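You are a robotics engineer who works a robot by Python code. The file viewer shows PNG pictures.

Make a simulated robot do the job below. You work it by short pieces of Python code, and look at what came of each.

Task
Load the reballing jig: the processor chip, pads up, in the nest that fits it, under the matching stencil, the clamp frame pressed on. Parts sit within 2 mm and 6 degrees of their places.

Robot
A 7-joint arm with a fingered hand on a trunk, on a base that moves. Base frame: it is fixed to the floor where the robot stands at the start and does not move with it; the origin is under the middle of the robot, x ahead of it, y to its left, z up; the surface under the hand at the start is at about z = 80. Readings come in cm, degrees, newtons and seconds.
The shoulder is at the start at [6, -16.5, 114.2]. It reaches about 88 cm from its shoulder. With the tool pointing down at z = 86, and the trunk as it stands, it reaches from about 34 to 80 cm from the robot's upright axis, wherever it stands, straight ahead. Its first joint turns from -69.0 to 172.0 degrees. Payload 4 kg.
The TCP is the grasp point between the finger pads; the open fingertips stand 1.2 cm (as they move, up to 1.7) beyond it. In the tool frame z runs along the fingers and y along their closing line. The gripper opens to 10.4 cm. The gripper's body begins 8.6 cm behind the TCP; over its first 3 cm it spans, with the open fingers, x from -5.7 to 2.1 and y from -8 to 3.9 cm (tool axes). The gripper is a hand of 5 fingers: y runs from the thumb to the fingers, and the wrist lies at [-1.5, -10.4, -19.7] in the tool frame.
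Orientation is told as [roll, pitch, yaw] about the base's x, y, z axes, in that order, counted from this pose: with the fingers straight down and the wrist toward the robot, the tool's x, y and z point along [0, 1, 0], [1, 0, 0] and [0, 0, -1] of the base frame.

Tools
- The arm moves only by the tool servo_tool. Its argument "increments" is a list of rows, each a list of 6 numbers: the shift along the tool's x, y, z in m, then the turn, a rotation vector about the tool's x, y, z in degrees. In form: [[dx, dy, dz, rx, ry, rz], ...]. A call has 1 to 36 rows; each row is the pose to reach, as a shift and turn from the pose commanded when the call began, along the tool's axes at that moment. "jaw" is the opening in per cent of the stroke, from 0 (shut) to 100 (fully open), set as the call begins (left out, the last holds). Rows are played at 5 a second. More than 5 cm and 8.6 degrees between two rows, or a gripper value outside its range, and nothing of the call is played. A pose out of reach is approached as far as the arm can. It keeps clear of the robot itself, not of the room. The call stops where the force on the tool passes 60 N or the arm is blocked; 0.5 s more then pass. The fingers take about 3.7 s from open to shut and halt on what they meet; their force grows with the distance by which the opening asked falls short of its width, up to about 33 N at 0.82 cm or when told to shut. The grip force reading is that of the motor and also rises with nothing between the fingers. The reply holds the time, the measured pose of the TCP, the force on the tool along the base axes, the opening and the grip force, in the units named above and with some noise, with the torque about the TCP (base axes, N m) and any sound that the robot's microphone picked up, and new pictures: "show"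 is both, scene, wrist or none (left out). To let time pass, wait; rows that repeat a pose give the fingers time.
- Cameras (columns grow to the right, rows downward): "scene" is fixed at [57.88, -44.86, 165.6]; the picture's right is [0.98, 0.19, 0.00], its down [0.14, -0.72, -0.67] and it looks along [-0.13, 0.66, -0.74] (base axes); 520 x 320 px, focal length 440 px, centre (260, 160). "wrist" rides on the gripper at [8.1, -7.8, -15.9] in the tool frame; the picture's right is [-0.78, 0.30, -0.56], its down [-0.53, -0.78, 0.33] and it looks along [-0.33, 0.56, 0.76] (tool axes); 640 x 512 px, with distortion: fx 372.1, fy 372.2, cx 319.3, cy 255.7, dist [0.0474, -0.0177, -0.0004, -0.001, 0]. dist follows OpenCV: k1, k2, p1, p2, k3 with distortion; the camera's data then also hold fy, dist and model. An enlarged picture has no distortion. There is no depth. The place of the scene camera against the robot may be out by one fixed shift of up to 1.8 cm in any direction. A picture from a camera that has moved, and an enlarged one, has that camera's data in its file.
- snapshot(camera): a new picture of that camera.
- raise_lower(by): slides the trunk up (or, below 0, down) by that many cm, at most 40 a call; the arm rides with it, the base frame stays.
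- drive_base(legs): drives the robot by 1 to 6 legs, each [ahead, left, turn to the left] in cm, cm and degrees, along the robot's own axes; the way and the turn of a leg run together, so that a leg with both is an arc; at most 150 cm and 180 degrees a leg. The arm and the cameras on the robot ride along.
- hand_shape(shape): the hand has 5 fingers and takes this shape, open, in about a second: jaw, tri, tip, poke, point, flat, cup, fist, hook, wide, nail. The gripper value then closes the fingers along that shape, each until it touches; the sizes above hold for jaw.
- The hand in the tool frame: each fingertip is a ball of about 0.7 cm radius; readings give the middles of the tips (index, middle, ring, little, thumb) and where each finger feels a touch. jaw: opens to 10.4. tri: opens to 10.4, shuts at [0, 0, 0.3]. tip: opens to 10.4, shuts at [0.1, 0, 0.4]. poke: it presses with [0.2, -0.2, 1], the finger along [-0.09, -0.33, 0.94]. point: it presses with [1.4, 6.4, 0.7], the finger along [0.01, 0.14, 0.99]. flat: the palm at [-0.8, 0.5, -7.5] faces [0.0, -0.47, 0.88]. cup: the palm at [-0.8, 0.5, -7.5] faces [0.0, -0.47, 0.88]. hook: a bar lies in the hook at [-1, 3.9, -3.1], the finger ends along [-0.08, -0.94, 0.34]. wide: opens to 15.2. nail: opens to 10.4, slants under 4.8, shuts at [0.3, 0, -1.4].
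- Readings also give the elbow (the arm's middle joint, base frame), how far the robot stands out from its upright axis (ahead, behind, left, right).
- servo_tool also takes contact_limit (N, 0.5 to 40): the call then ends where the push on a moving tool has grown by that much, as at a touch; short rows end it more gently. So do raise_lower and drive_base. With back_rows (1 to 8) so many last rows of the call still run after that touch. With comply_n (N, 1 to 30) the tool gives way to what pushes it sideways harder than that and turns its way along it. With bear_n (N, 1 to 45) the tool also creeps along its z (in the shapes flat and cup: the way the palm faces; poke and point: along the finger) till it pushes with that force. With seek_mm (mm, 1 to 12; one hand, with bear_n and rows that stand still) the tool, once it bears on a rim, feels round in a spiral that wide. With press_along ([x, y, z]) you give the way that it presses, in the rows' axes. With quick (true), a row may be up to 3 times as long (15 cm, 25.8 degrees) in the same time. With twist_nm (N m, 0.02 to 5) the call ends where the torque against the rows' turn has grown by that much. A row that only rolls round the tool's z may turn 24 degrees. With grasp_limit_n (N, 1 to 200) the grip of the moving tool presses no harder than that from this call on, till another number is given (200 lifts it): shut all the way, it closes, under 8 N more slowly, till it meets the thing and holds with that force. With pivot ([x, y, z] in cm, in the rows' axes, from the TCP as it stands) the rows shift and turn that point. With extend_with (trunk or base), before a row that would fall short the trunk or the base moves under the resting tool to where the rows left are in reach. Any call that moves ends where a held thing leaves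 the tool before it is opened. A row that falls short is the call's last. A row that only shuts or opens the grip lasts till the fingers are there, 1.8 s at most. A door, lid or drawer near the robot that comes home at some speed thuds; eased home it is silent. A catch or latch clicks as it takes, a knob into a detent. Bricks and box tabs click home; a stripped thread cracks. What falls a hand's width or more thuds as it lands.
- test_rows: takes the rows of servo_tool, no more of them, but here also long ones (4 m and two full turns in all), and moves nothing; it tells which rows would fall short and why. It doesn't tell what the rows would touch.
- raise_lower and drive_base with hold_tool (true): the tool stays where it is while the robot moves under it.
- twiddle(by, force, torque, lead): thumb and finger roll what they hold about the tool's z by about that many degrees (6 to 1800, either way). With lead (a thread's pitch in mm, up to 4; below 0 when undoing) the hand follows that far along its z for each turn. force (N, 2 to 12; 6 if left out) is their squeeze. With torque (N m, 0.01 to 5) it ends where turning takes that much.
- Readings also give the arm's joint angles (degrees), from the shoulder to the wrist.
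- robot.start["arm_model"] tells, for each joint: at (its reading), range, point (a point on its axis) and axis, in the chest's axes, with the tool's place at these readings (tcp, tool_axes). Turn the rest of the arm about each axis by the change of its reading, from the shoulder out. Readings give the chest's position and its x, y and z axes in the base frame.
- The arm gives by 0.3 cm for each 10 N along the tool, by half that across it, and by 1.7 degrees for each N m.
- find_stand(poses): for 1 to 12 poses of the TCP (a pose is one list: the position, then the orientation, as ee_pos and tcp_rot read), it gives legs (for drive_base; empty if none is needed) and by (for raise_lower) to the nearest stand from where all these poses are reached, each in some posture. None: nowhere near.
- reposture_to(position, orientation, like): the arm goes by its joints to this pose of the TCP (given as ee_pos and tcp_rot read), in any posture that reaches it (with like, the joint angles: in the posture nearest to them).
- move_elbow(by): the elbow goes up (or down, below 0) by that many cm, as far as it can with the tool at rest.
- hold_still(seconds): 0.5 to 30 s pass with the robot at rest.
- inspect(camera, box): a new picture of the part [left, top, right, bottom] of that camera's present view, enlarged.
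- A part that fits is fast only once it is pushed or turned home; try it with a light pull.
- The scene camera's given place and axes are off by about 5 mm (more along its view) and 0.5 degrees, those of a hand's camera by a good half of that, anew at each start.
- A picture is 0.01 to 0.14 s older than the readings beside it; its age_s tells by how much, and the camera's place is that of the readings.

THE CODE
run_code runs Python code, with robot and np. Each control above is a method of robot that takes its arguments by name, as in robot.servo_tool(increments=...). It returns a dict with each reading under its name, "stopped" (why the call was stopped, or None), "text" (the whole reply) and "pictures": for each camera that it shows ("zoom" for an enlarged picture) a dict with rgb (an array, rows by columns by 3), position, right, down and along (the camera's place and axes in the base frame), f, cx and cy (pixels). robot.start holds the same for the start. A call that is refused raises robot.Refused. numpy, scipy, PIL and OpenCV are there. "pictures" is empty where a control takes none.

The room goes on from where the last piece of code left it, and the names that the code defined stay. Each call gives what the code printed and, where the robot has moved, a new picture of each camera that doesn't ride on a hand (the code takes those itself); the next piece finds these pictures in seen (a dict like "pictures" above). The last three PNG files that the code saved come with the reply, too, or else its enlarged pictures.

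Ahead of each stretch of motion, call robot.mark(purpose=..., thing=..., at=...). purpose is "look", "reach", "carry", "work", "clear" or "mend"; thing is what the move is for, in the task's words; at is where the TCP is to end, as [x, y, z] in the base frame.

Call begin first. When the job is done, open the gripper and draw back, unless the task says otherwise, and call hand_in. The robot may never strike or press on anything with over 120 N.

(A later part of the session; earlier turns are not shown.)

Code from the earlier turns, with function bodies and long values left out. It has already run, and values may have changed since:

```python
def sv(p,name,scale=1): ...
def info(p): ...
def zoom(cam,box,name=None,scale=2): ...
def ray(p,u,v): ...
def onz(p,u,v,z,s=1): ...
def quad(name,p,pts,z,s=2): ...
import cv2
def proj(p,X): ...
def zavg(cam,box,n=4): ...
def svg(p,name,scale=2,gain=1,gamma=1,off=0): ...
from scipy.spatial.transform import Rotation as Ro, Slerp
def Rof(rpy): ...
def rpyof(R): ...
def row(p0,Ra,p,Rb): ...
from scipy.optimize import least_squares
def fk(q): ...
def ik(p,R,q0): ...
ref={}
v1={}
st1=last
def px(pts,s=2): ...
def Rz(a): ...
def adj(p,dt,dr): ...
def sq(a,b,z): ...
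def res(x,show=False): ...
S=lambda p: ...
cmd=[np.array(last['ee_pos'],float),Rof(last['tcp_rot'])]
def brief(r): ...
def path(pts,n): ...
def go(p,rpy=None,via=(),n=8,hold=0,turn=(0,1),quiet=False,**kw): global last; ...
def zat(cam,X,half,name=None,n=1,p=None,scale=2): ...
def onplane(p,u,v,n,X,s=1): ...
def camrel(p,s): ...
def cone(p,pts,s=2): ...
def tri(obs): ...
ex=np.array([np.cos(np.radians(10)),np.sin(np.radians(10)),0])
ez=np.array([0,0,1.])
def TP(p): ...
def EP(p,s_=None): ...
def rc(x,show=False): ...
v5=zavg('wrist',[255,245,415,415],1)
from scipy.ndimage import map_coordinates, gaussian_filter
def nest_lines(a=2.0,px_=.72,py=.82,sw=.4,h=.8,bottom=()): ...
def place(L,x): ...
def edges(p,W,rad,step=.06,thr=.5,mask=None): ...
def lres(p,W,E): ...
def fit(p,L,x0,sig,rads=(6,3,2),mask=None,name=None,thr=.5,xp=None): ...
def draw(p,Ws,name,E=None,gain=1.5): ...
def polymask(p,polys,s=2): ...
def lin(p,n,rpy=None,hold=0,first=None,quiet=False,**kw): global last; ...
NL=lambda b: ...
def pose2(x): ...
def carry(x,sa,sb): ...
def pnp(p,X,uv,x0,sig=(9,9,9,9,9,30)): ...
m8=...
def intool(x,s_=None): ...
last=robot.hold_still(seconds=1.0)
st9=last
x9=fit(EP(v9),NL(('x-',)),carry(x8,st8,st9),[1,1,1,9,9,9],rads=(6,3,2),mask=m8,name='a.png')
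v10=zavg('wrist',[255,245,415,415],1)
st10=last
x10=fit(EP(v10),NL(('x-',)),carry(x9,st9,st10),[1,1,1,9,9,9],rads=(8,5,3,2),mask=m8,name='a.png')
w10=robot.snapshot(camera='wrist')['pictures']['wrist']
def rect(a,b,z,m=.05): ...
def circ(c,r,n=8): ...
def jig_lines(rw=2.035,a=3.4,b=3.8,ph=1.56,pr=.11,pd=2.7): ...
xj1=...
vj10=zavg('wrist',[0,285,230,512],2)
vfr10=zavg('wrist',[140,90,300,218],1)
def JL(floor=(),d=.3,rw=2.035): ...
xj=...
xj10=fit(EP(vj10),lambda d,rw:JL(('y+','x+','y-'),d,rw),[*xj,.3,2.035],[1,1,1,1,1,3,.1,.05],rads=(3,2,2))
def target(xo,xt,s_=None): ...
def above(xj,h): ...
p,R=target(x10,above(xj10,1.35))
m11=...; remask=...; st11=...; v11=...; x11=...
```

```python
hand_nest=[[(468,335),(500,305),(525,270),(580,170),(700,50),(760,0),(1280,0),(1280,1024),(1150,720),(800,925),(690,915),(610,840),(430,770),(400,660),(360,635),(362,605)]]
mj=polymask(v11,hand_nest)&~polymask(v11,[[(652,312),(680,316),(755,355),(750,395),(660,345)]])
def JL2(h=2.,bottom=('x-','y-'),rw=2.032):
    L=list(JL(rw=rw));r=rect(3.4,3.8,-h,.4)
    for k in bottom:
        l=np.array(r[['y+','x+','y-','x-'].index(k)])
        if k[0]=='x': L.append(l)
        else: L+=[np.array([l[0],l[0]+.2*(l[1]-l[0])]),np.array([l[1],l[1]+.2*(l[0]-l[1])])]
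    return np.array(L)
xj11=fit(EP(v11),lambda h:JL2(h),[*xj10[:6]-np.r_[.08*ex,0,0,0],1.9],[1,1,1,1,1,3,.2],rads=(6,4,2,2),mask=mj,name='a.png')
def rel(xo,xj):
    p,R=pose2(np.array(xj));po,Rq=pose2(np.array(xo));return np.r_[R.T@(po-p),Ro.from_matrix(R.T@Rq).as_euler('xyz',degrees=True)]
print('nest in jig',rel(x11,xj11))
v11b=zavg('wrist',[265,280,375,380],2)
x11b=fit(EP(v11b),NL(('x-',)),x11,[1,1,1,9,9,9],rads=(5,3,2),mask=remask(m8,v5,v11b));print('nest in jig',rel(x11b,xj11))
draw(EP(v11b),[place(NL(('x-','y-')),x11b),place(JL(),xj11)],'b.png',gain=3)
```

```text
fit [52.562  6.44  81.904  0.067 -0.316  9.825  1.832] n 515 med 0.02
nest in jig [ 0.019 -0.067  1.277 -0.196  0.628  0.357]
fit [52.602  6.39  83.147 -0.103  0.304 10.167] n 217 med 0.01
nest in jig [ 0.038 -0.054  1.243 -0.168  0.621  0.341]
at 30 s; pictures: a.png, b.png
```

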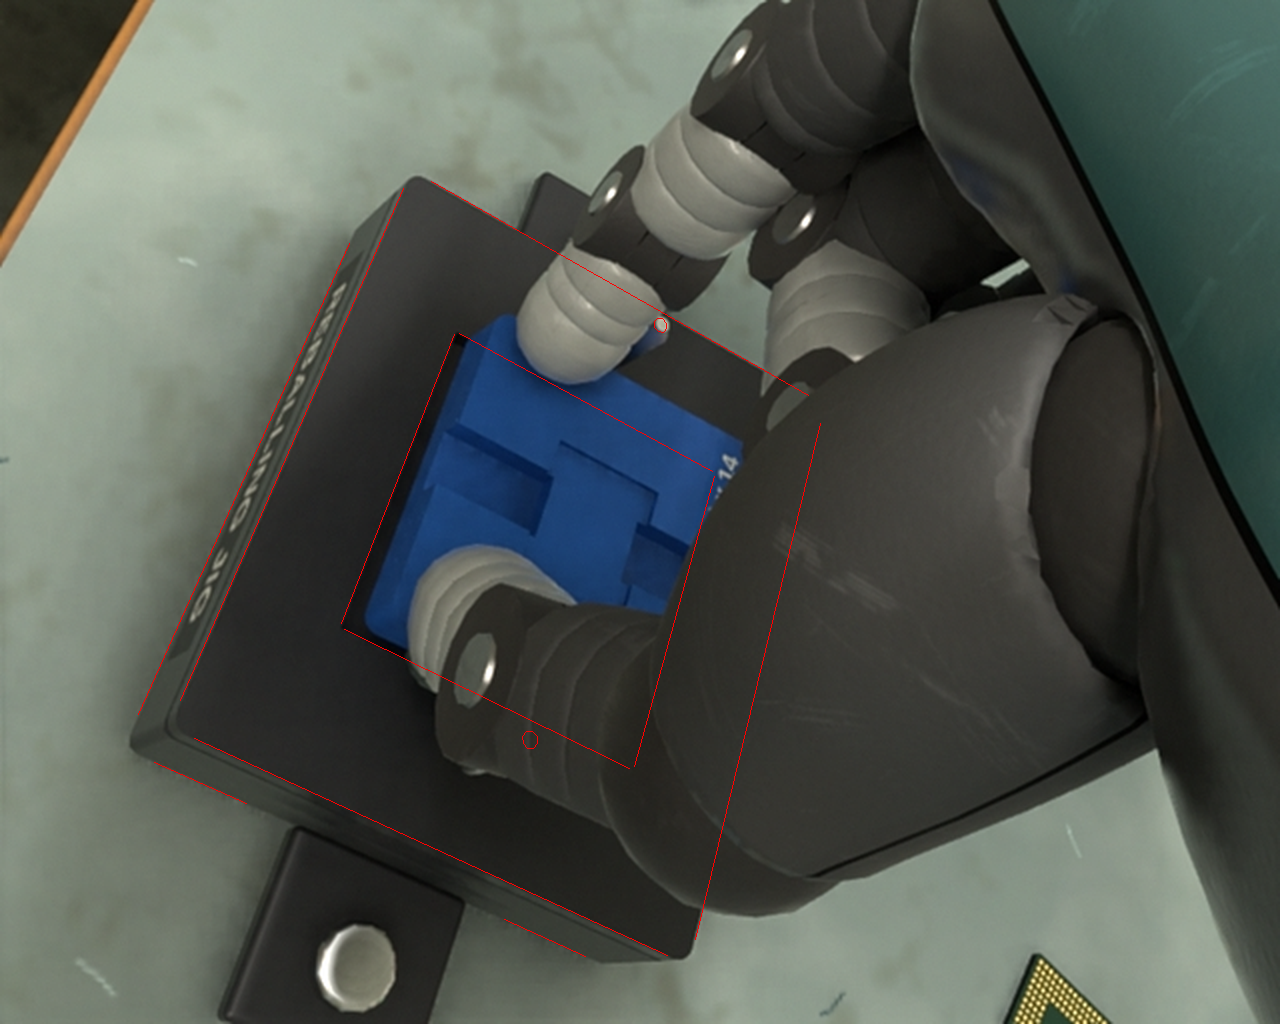

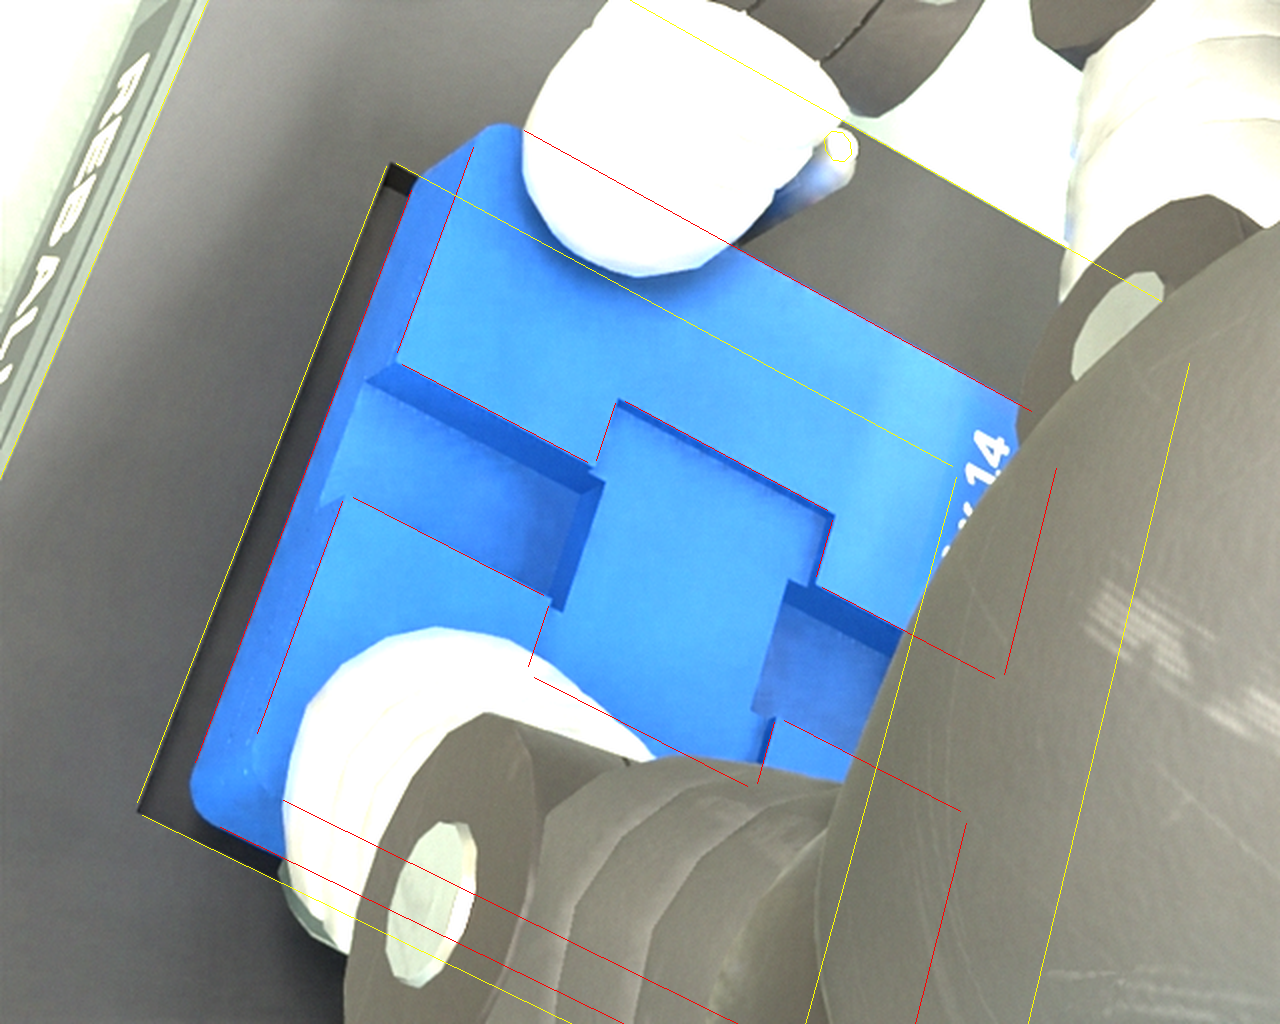

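```python
xo=(x11+x11b)/2;xj=xj11[:6]
p1,R=target(xo,above(xj,1.02));p2=p1-.72*ez
lin(p2,8,R,first=p1,contact_limit=3)
st12=last;v12=zavg('wrist',[225,225,445,445],2)
x12=fit(EP(v12),NL(('x-',)),carry(xo,st11,st12),[1,1,1,9,9,9],rads=(5,3,2),mask=m11);print(intool(x12))
xj12=fit(EP(v12),JL2(1.83),xj,[1,1,1,1,1,3],rads=(6,4,2,2),mask=mj)
print('nest in jig',rel(x12,xj12))
v12b=zavg('wrist',[265,280,375,380],2)
draw(EP(v12b),[place(NL(('x-','y-')),x12),place(JL(),xj12)],'b.png',gain=2.5)
```

```text
cmd [51.364  6.212 83.574] [ 5.883 -0.541 99.086] stopped stopped in row 10: the force on the tool changed by as much as was asked; the commanded pose now lies on the row's line, as far along as the tool got
time_s: 32.4
ee_pos: [51.32, 6.24, 83.53]
tcp_rot: [5.9, -0.5, 99.0]
contact_force: [-0.1, 0.0, -0.9]
torque: [-0.03, 0.0, 0.01]
gripper_width: 2.79
grasp_force: 9.3
shape: tip
fingertips: [[0.12, 1.9, 0.39], [-0.87, -0.3, -5.82], [-2.51, -0.42, -6.46], [-3.68, -0.66, -7.04], [0.06, -1.99, 0.22]]
touch: [[-0.39, 1.86, 1.1], -, -, -, [-0.5, -2.06, 1.0]]
joint angles: [64.4, 56.4, -73.0, 91.8, 112.9, -76.1, -69.1]
joints allow a turn about the tool's z of: [210.0, -120.0]
stopped in row 10: the force on the tool changed by as much as was asked; the commanded pose now lies on the row's line, as far along as the tool got
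fit [52.633  6.708 82.022 -1.173 -5.738  9.199] n 206 med 0.32
[-1.518  0.244  1.361]
fit [52.509  6.438 81.909  0.039 -0.377  9.922] n 399 med 0.01
nest in jig [ 0.169  0.246  0.111 -1.217 -5.361 -0.719]
at 32 s; pictures: scene, b.png
```

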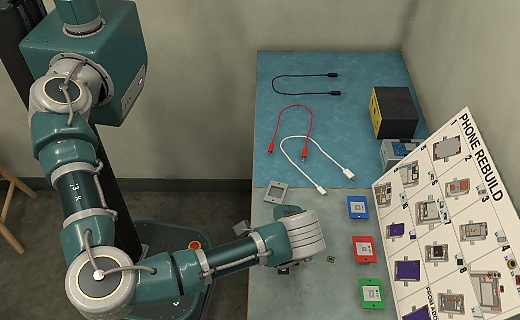

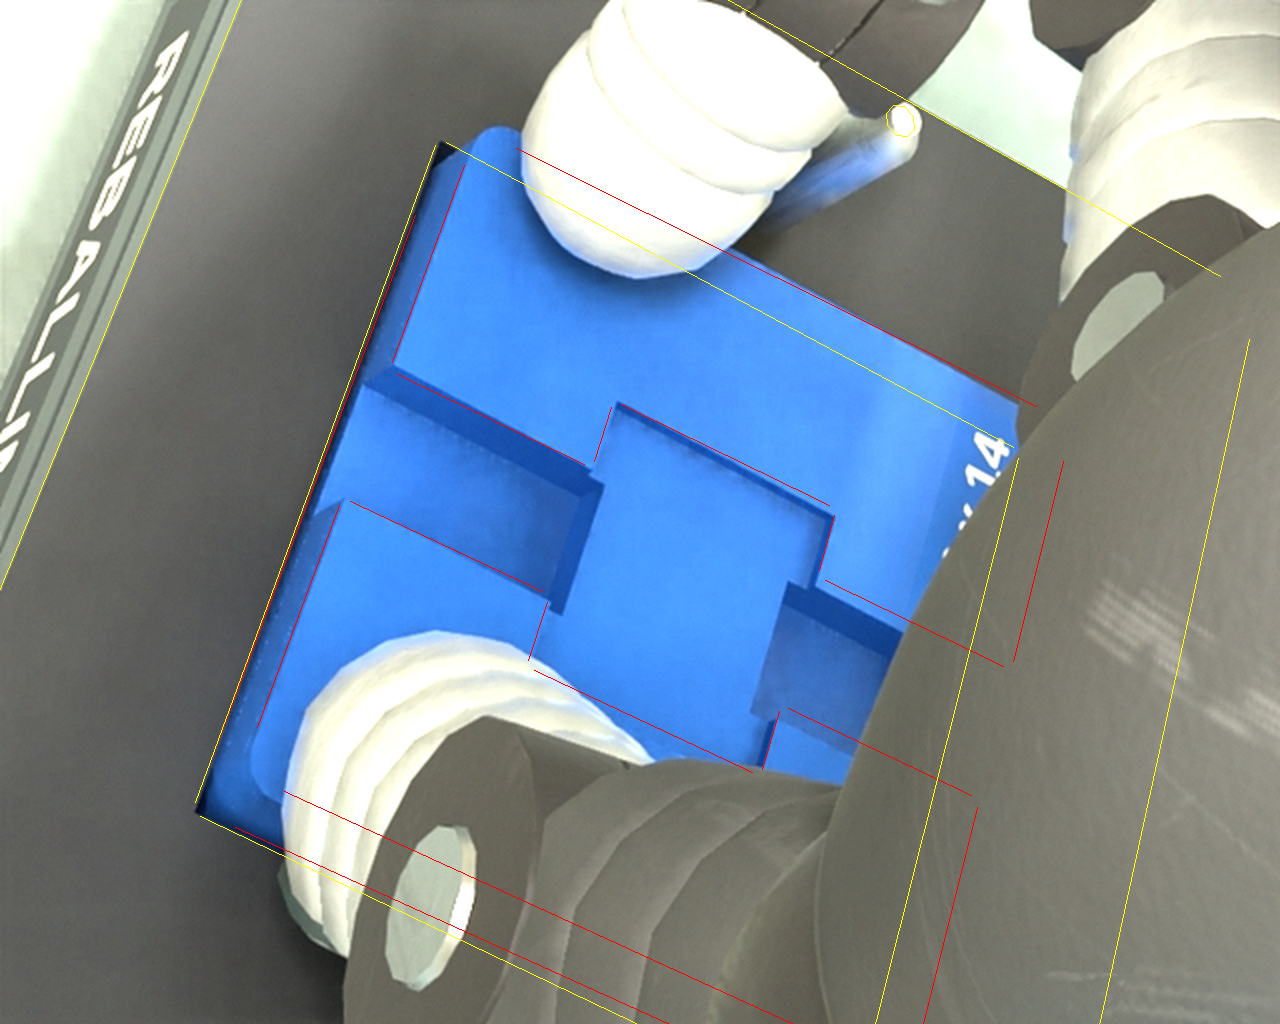

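```python
x12=fit(EP(v12b),NL(()),carry(xo,st11,st12),[.2,.2,.2,1,1,1],rads=(4,3,2),mask=remask(m8,v5,v12b));r12=rel(x12,xj12);print('nest in jig',r12)
PADS=np.array([[i*.1,j*.1,0] for i in range(-6,7) for j in range(-7,8) if not(abs(i)<3 and abs(j)<4)])  # chip frame: x = 14 mm way, y = 16 mm way
from scipy import ndimage as ndi
from scipy.spatial import cKDTree
def blobs(p):
    a=np.asarray(p['rgb'],float);y=gaussian_filter(a[...,0]-a[...,2]*.9,.7)
    m=y>max(12,.5*np.percentile(y,99.9));l,n=ndi.label(m);idx=np.arange(1,n+1)
    ar=ndi.sum(m,l,idx);c=np.array(ndi.center_of_mass(y*m,l,idx))[:,::-1];md=np.median(ar)
    return c[(ar>.6*md)&(ar<1.7*md)]
def fitchip(p,x0,sig=(1,1,1,5,5,9)):
    B=blobs(p);x=np.array(x0,float);xp=x.copy();pitch=np.linalg.norm(np.diff(proj(p,place(PADS[:2],x)),axis=0))
    for it in range(6):
        d,j=cKDTree(proj(p,place(PADS,x))).query(B);k=d<pitch*(.5 if it<3 else .15)
        x=least_squares(lambda x:np.r_[(proj(p,place(PADS[j[k]],x))-B[k]).ravel()*3,(x-xp)/sig],x,loss='soft_l1').x
    print('chip',x,'pads',k.sum(),'of',len(B),'med',np.median(d[k]).round(2));return x
xc1=pnp(EP(v1['chip'],st1),[[.6,.7,0],[.6,-.7,0],[-.6,-.7,0],[-.6,.7,0]],[(406,518),(626,281),(865,465),(653,704)],[63.3,6,80.1,0,0,82.6],(9,9,9,.3,.3,30))
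xc1=fitchip(EP(v1['chip'],st1),xc1)
vc12=zat('wrist',xc1[:3],45,'b.png')
if abs(r12[2]-.5)<.12 and max(abs(r12[:2]))<.08:
    robot.mark(purpose='clear',thing='the nest',at=[float(cmd[0][0]),float(cmd[0][1]),86.0])
    lin(cmd[0]-.03*ez,1,hold=1,jaw=37)
    robot.mark(purpose='reach',thing='the processor chip',at=[63.4,6.0,80.2])
    go([63.4,6.0,84.0],[0,0,82.4],via=[cmd[0]+3.3*ez,[57,6.1,87]],n=11,turn=(.15,1),quiet=True);print(last['stopped'])
    last=robot.hand_shape(shape='nail');brief(last)
    st13=last;w13=robot.snapshot(camera='wrist')['pictures']['wrist'];sv(w13,'a.png',1.5)
    v13=zat('wrist',xc1[:3],45,'c.png',p=w13)
```

```text
fit [52.49   6.44  82.459  0.025 -0.549  9.544] n 158 med 0.04
nest in jig [-0.015  0.006  0.55  -0.017 -0.173 -0.378]
chip [63.163  5.935 80.191 -0.029  0.474 82.338] pads 160 of 160 med 0.08
cmd [51.364  6.212 83.544] [ 5.883 -0.541 99.086] stopped None
time_s: 33.7
ee_pos: [51.55, 6.29, 83.49]
tcp_rot: [5.9, -0.5, 99.0]
contact_force: [0.5, -0.2, -0.4]
torque: [0.0, 0.01, 0.02]
gripper_width: 3.78
grasp_force: 0.0
shape: tip
fingertips: [[-0.06, 2.71, 0.47], [-0.86, -0.44, -4.69], [-2.46, -0.65, -5.57], [-3.72, -0.79, -6.22], [-0.07, -2.77, 0.34]]
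joint angles: [64.4, 56.3, -73.0, 91.6, 112.9, -76.1, -69.2]
joints allow a turn about the tool's z of: [210.0, -120.0]
None
time_s: 37.2
ee_pos: [63.43, 6.0, 83.95]
tcp_rot: [0.0, -0.2, 82.3]
contact_force: [0.7, -0.1, -0.2]
torque: [-0.01, 0.02, -0.02]
gripper_width: 9.19
grasp_force: 0.0
shape: nail
fingertips: [[0.04, 5.8, 0.26], [-0.86, -0.44, -4.69], [-2.46, -0.65, -5.57], [-3.72, -0.79, -6.22], [0.03, -5.95, 0.17]]
joint angles: [68.3, 46.5, -71.6, 72.8, 108.1, -69.4, -64.8]
at 37 s; pictures: scene, b.png, a.png, c.png
```

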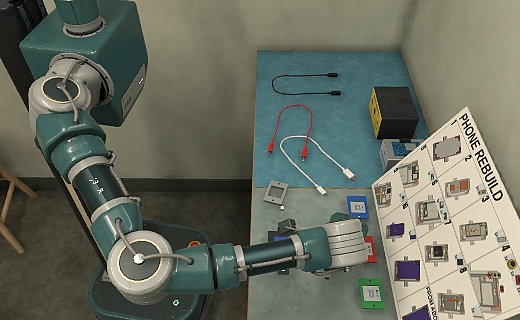

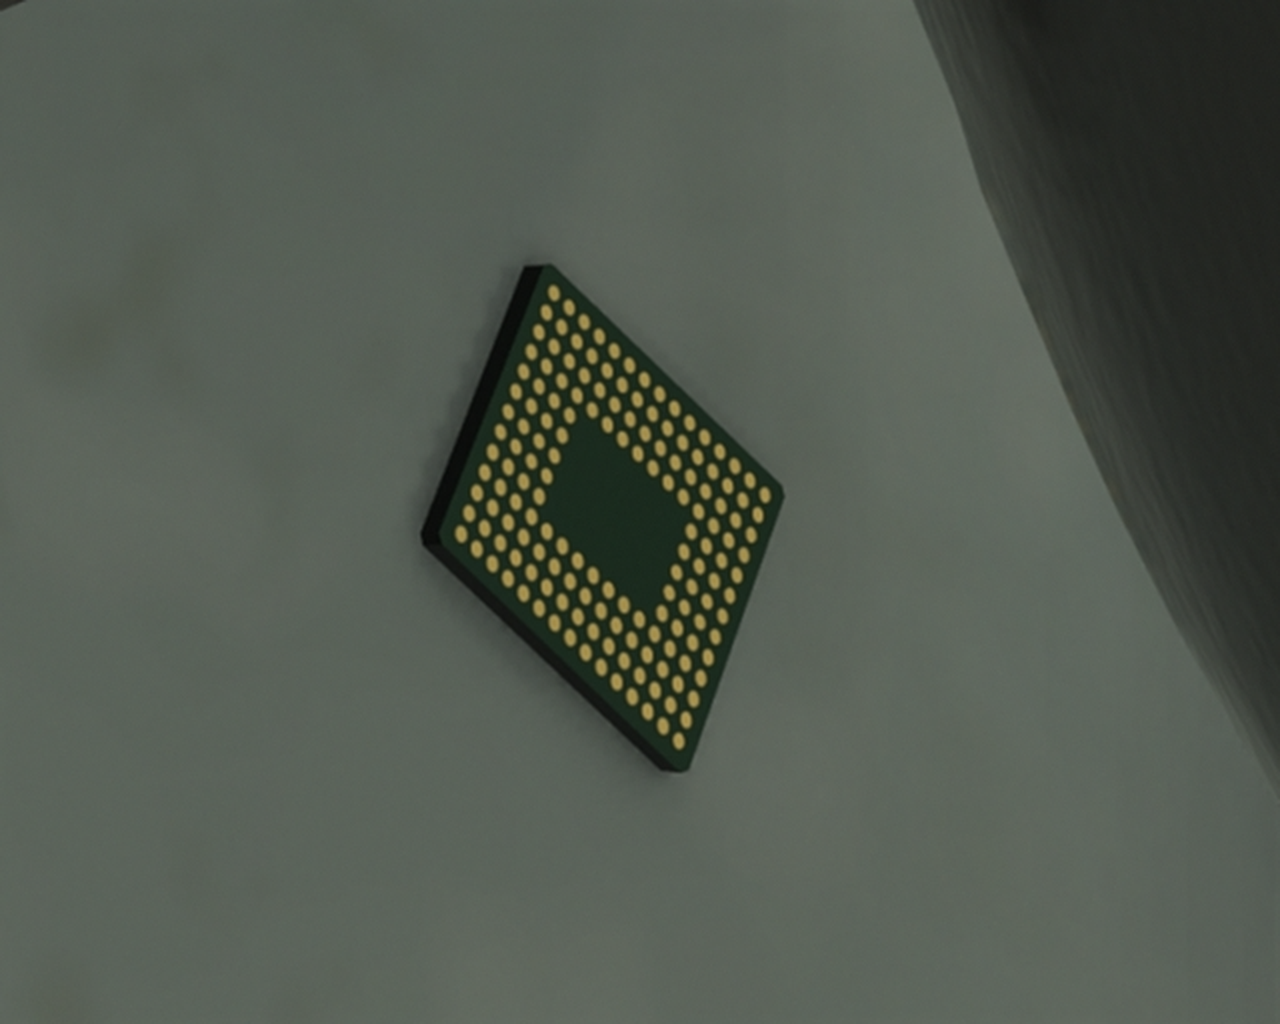

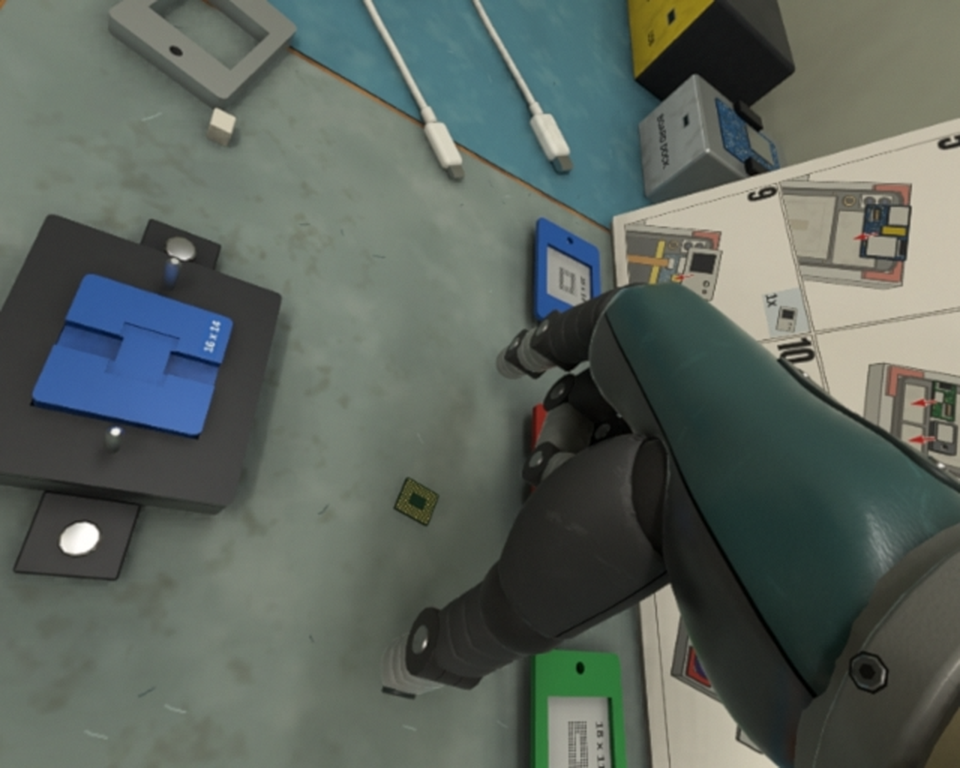

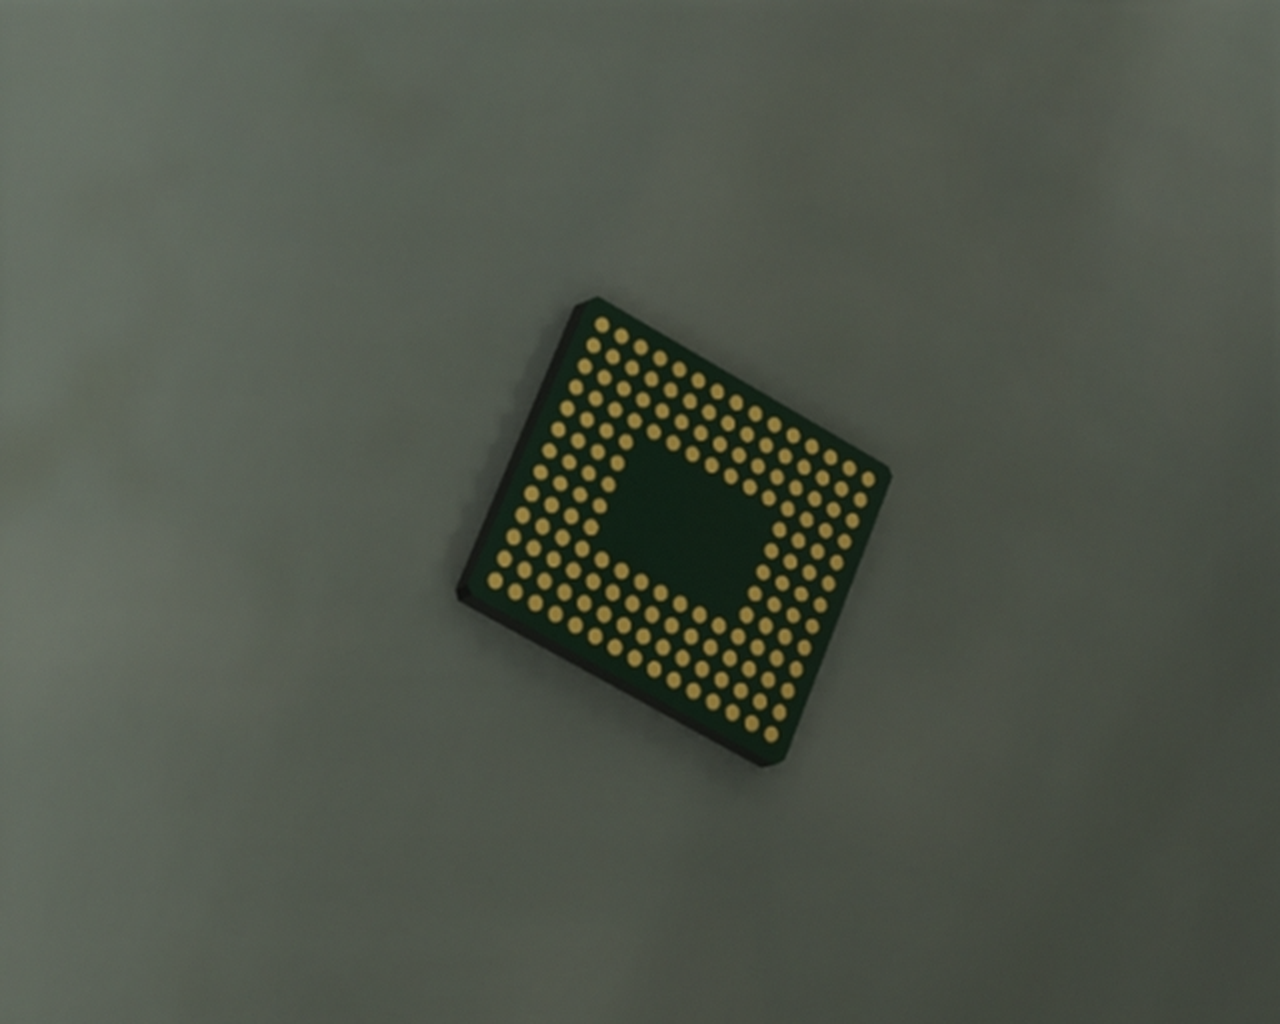

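```python
CC=[[.6,.7,0],[.6,-.7,0],[-.6,-.7,0],[-.6,.7,0]]
xc13=fitchip(EP(v13),pnp(EP(v13),CC,[(602,324),(868,479),(771,734),(495,580)],xc1,(9,9,9,.5,.5,30)))
vj13=zavg('wrist',[0,135,200,350],2)
xn13=pnp(EP(w13),[[-.725,.825,0],[.725,.825,0],[.725,-.825,0],[-.725,-.825,0],[-1.94,1.94,0],[1.94,1.94,0],[1.94,-1.94,0],[-1.94,-1.94,0]],np.array([(126,322),(178,337),(163,385),(107,372),(86,275),(232,318),(200,433),(33,399)])/1.5*2,x12,(9,9,9,.3,.3,30))
xn13=fit(EP(vj13),NL(()),xn13,[1,1,1,2,2,3],rads=(5,3,2))
xj13=fit(EP(vj13),JL()[[2,4,5,6,7]+list(range(8,24))],above(xn13,-.5),[1,1,1,2,2,3],rads=(4,3,2));print('nest in jig',rel(xn13,xj13))
draw(EP(vj13),[place(NL(()),xn13),place(JL(),xj13)],'b.png')
Rt=Rof([0,0,xc13[5]]);off=np.array(last['ee_pos'])-cmd[0]
p=xc13[:3]-Rt[:,0]*.2-off*.5;p[2]=81.5
go(p,[0,0.2,xc13[5]+.1],n=12,hold=2,jaw=24)
st14=last;v14=zavg('wrist',[255,255,375,375],1);sv(v14,'a.png',2)
```

```text
chip [63.25   6.05  80.143 -0.125 -0.322 82.404] pads 160 of 160 med 0.08
fit [52.612  6.358 82.402  0.261 -0.378  9.209] n 340 med 0.01
fit [52.598  6.388 81.864 -0.046 -0.334  9.85 ] n 478 med 0.23
nest in jig [ 0.012 -0.032  0.538  0.303 -0.043 -0.641]
cmd [63.433  6.023 81.5  ] [ 0.     0.2   82.504] stopped None
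time_s: 41.7
ee_pos: [63.5, 5.97, 81.47]
tcp_rot: [0.0, -0.2, 82.3]
contact_force: [-0.2, -0.5, 0.8]
mean force: [-0.25, -0.19, -0.45]
torque: [-0.02, 0.01, -0.02]
gripper_width: 2.48
grasp_force: 0.0
shape: nail
fingertips: [[0.24, 2.08, -1.29], [-0.86, -0.44, -4.69], [-2.55, -0.7, -5.52], [-3.76, -0.86, -6.21], [0.17, -1.99, -1.53]]
joint angles: [65.9, 45.4, -71.4, 71.0, 107.6, -67.9, -66.9]
joints allow a turn about the tool's z of: [220.0, -110.0]
at 42 s; pictures: scene, b.png, a.png
```

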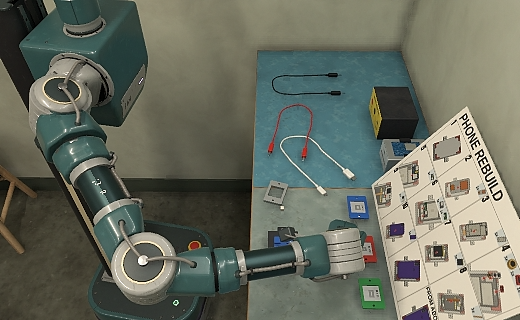

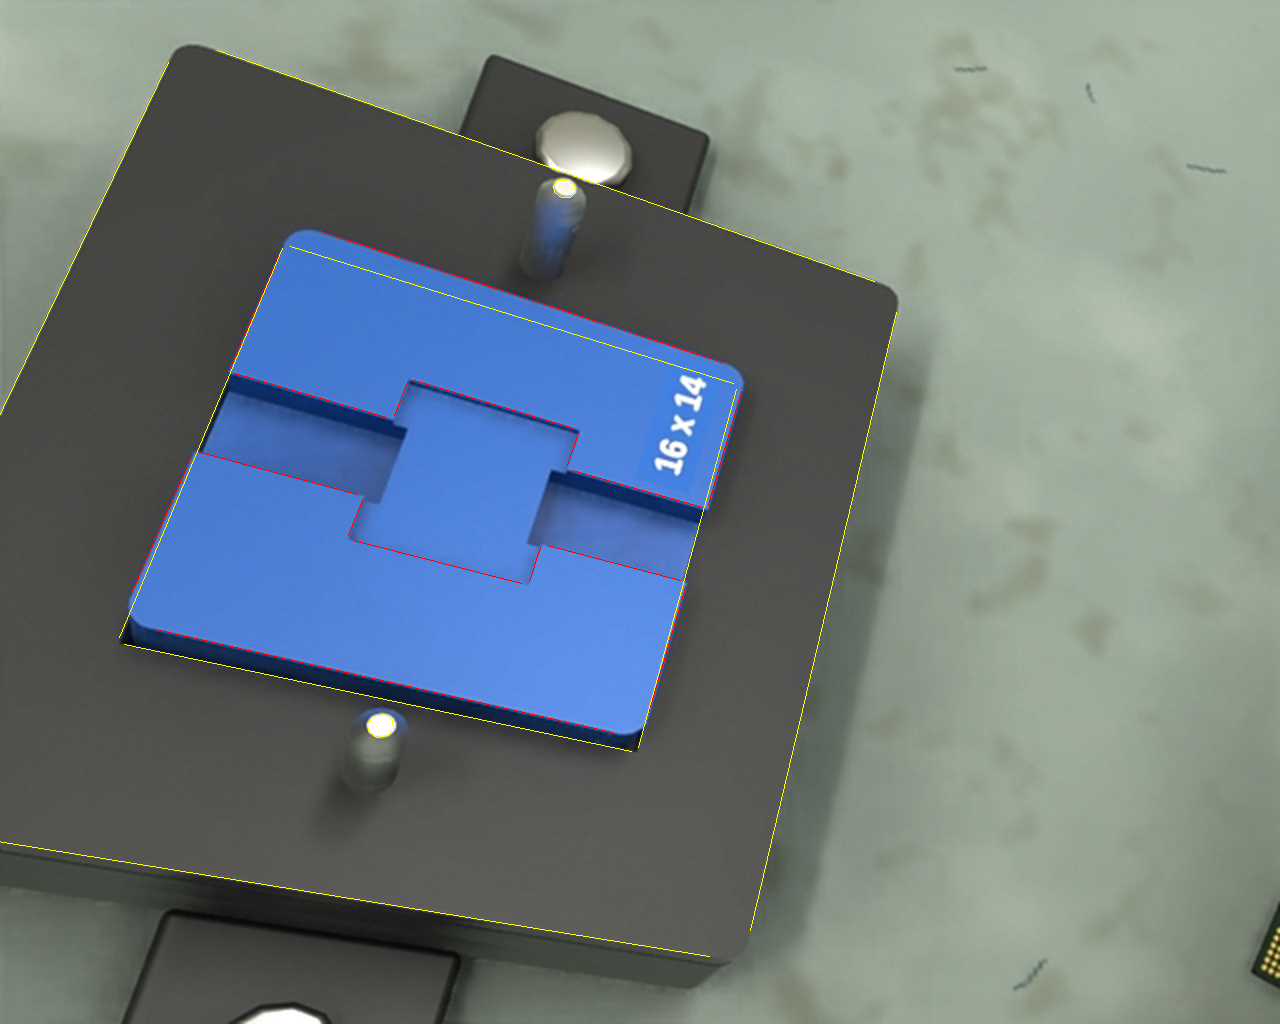

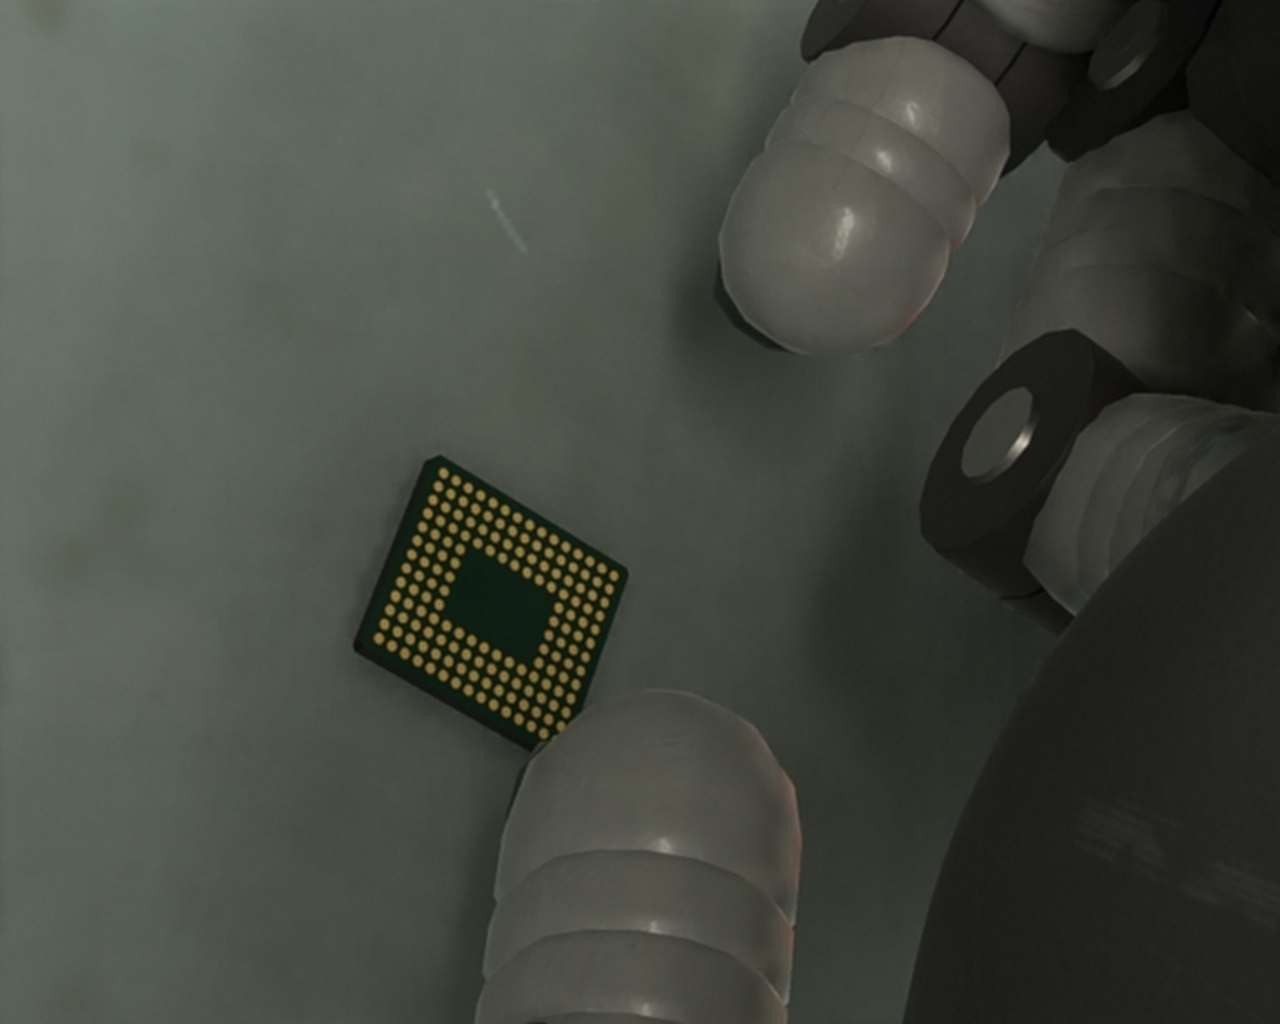

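```python
xc14=fitchip(EP(v14),pnp(EP(v14),[CC[0],CC[1],CC[3]],[(443,472),(614,575),(379,639)],xc13,(9,9,9,.3,.3,30)));print(intool(xc14))
Rt=Rof(last['tcp_rot']);mid=np.array(last['ee_pos'])+Rt@[.22,.03,-.5]
d=xc14[:3]-mid;d[2]=0;print(d)
p=cmd[0]+d;p[2]=80.0
robot.mark(purpose='reach',thing='the processor chip',at=[float(p[0]),float(p[1]),79.5])
go(p,n=4)
st15=last;v15=zavg('wrist',[275,265,375,365],1);sv(v15,'a.png',2)
```

```text
chip [63.26   6.031 80.1   -0.214 -0.302 82.386] pads 159 of 159 med 0.09
[0.246 0.024 1.37 ]
[-0.026  0.004  0.   ]
cmd [63.407  6.027 80.   ] [ 0.     0.2   82.504] stopped None
time_s: 42.8
ee_pos: [63.37, 5.98, 79.96]
tcp_rot: [0.0, -0.2, 82.3]
contact_force: [-0.4, 0.4, -0.7]
torque: [0.01, 0.01, -0.02]
gripper_width: 2.48
grasp_force: 0.0
shape: nail
fingertips: [[0.24, 2.08, -1.29], [-0.86, -0.44, -4.69], [-2.55, -0.7, -5.52], [-3.76, -0.86, -6.21], [0.17, -1.99, -1.53]]
joint angles: [64.5, 44.9, -71.3, 69.9, 107.4, -66.9, -68.2]
joints allow a turn about the tool's z of: [220.0, -100.0]
at 43 s; pictures: scene, a.png
```

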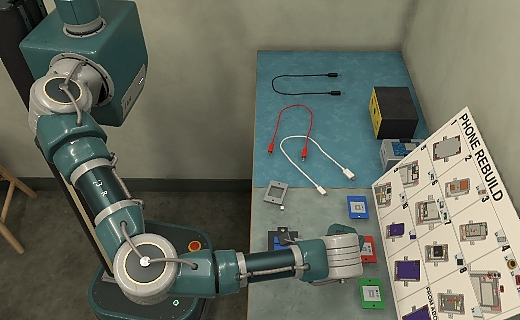

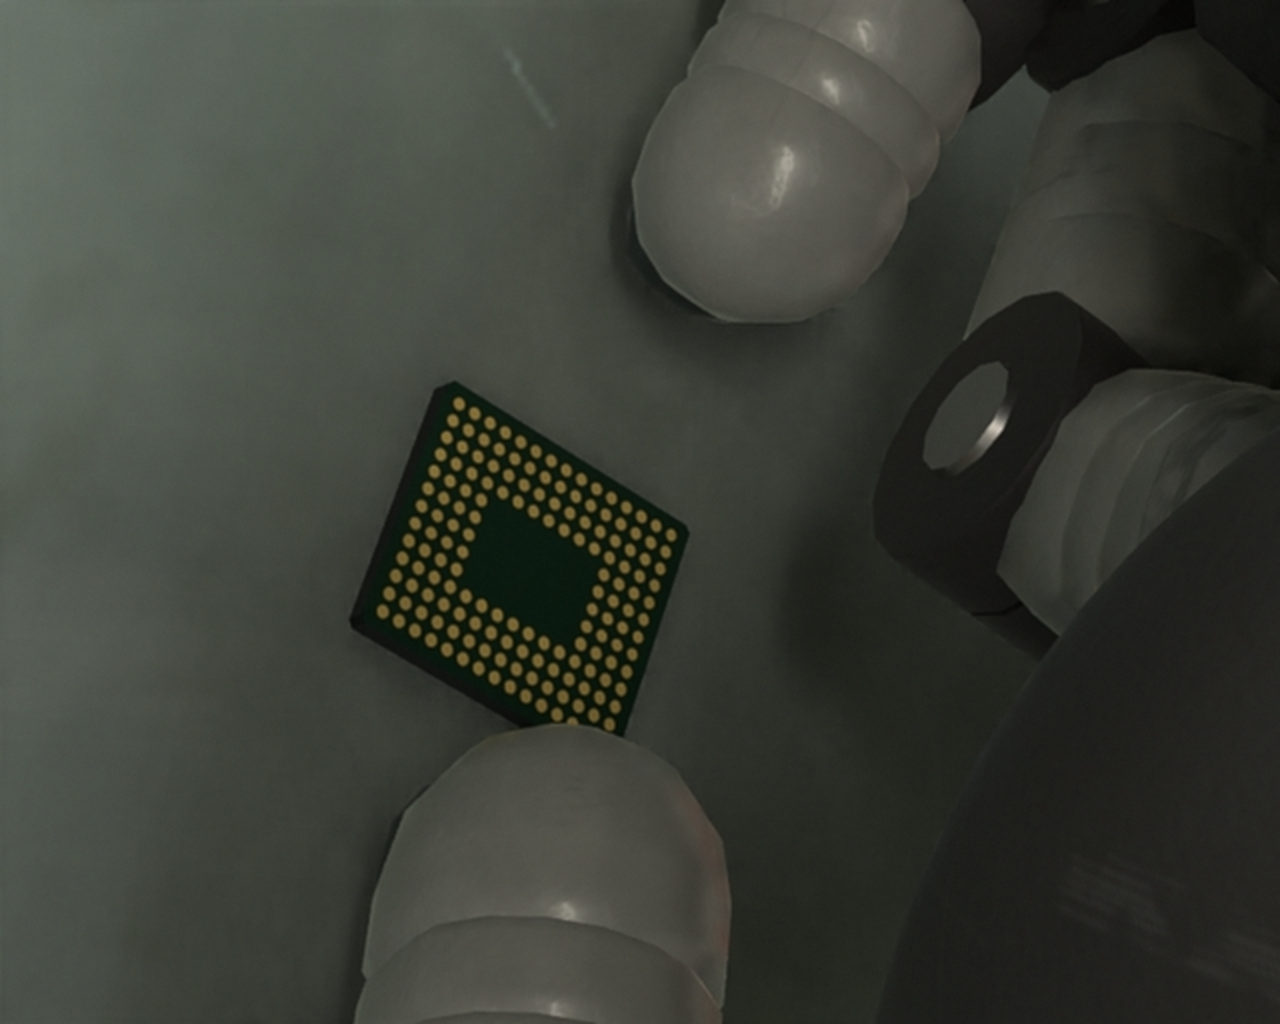

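```python
xc15=fitchip(EP(v15),pnp(EP(v15),[CC[0],CC[1],CC[3]],[(458,404),(671,535),(383,611)],xc14,(9,9,9,.3,.3,30)));print(intool(xc15))
Z=[[0.]*6]
ra=robot.servo_tool(increments=Z*8,bear_n=3);brief(ra)
last=robot.servo_tool(increments=Z*8,jaw=0,grasp_limit_n=5,bear_n=3);brief(last)
cmd[0][2]=last['ee_pos'][2]
st16=last;v16=zavg('wrist',[275,265,375,365],1);sv(v16,'a.png',2)
```

```text
chip [63.192  6.047 80.074 -0.301 -0.304 82.39 ] pads 157 of 157 med 0.08
[ 0.185  0.043 -0.114]
time_s: 44.8
ee_pos: [63.58, 6.05, 79.23]
tcp_rot: [-0.1, -0.3, 82.3]
contact_force: [-0.9, -0.4, 3.4]
mean force: [0.24, 0.18, 0.85]
torque: [0.08, 0.05, 0.0]
gripper_width: 2.49
grasp_force: 0.1
shape: nail
fingertips: [[0.29, 1.93, -1.43], [-0.86, -0.44, -4.69], [-2.55, -0.7, -5.52], [-3.76, -0.86, -6.21], [0.17, -1.99, -1.53]]
touch: [[0.6, 1.54, -0.64], -, -, -, -]
joint angles: [63.8, 44.4, -71.2, 69.1, 107.3, -66.5, -69.0]
joints allow a turn about the tool's z of: [230.0, -100.0]
time_s: 47.4
ee_pos: [63.57, 6.02, 79.42]
tcp_rot: [0.0, -0.2, 82.3]
contact_force: [0.8, 0.9, 2.7]
mean force: [0.45, 0.63, 2.68]
torque: [0.03, -0.01, -0.02]
gripper_width: 0.92
grasp_force: 5.1
shape: nail
fingertips: [[0.4, 1.11, -1.39], [-0.85, -0.26, -5.74], [-2.5, -0.61, -6.45], [-3.7, -0.54, -6.89], [0.3, -1.38, -1.4]]
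touch: [[0.17, 0.86, -0.81], -, -, -, [-0.1, -0.87, -0.78]]
joint angles: [63.9, 44.4, -71.2, 69.0, 107.3, -66.7, -68.9]
joints allow a turn about the tool's z of: [230.0, -100.0]
at 47 s; pictures: scene, a.png
```

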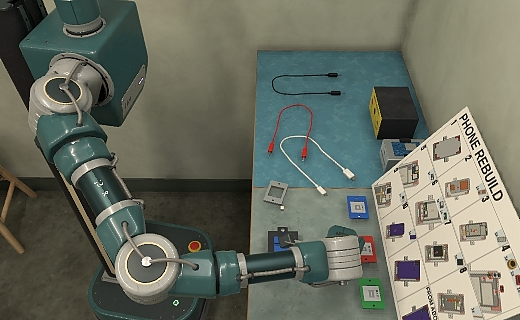

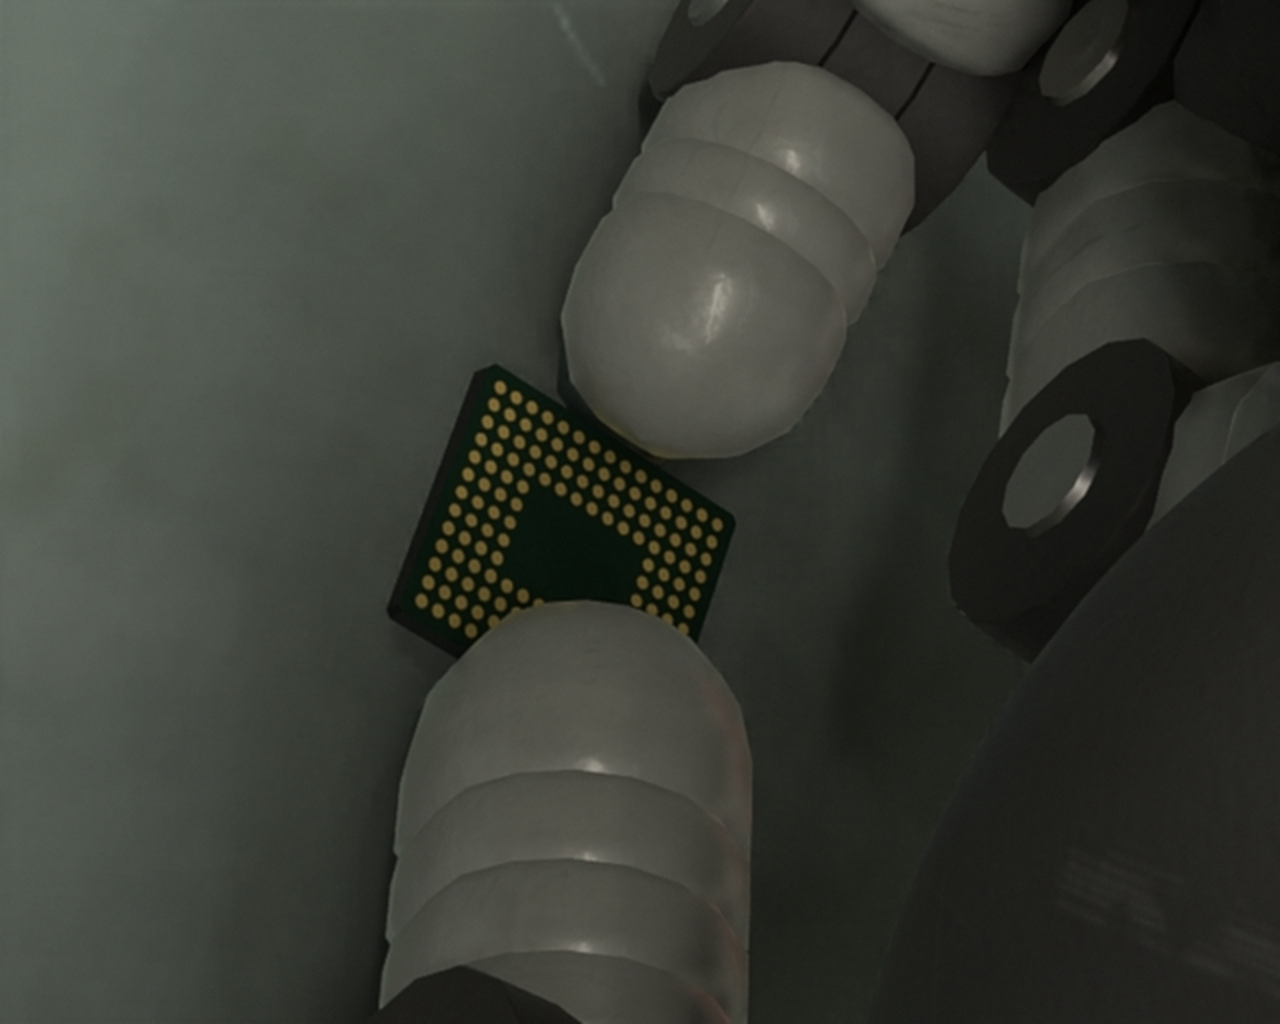

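```python
xc16=fitchip(EP(v16),pnp(EP(v16),[CC[0],CC[1],CC[3]],[(500,387),(717,524),(421,602)],xc15,(9,9,9,1,1,30)));print(intool(xc16))
robot.mark(purpose='carry',thing='the processor chip, into the nest',at=[52.65,6.1,81.8])
lin(cmd[0]+1.6*ez,3)
st17=last;v17=zavg('wrist',[275,265,375,365],1);sv(v17,'a.png',2)
xc17=fitchip(EP(v17),carry(xc16,st16,st17));print(intool(xc17))
```

```text
chip [63.255  5.956 80.165 -0.31  -0.328 82.044] pads 112 of 112 med 0.08
[ 0.303 -0.104 -0.745]
cmd [63.407  6.027 81.02 ] [ 0.     0.2   82.504] stopped None
time_s: 48.5
ee_pos: [63.41, 6.07, 80.88]
tcp_rot: [-0.1, -0.2, 82.3]
contact_force: [-0.1, -0.4, 0.0]
torque: [0.04, 0.01, -0.04]
gripper_width: 0.87
grasp_force: 4.8
shape: nail
fingertips: [[0.4, 1.11, -1.39], [-0.85, -0.26, -5.74], [-2.5, -0.61, -6.45], [-3.7, -0.54, -6.89], [0.3, -1.38, -1.4]]
touch: [[-0.08, 0.51, -0.77], -, -, -, [-0.11, -0.86, -0.73]]
joint angles: [64.9, 45.2, -70.7, 70.7, 107.0, -67.7, -67.3]
joints allow a turn about the tool's z of: [220.0, -100.0]
chip [63.098  6.008 81.608 -0.028  0.753 82.088] pads 111 of 111 med 0.08
[ 0.3   -0.101 -0.729]
at 48 s; pictures: scene, a.png
```

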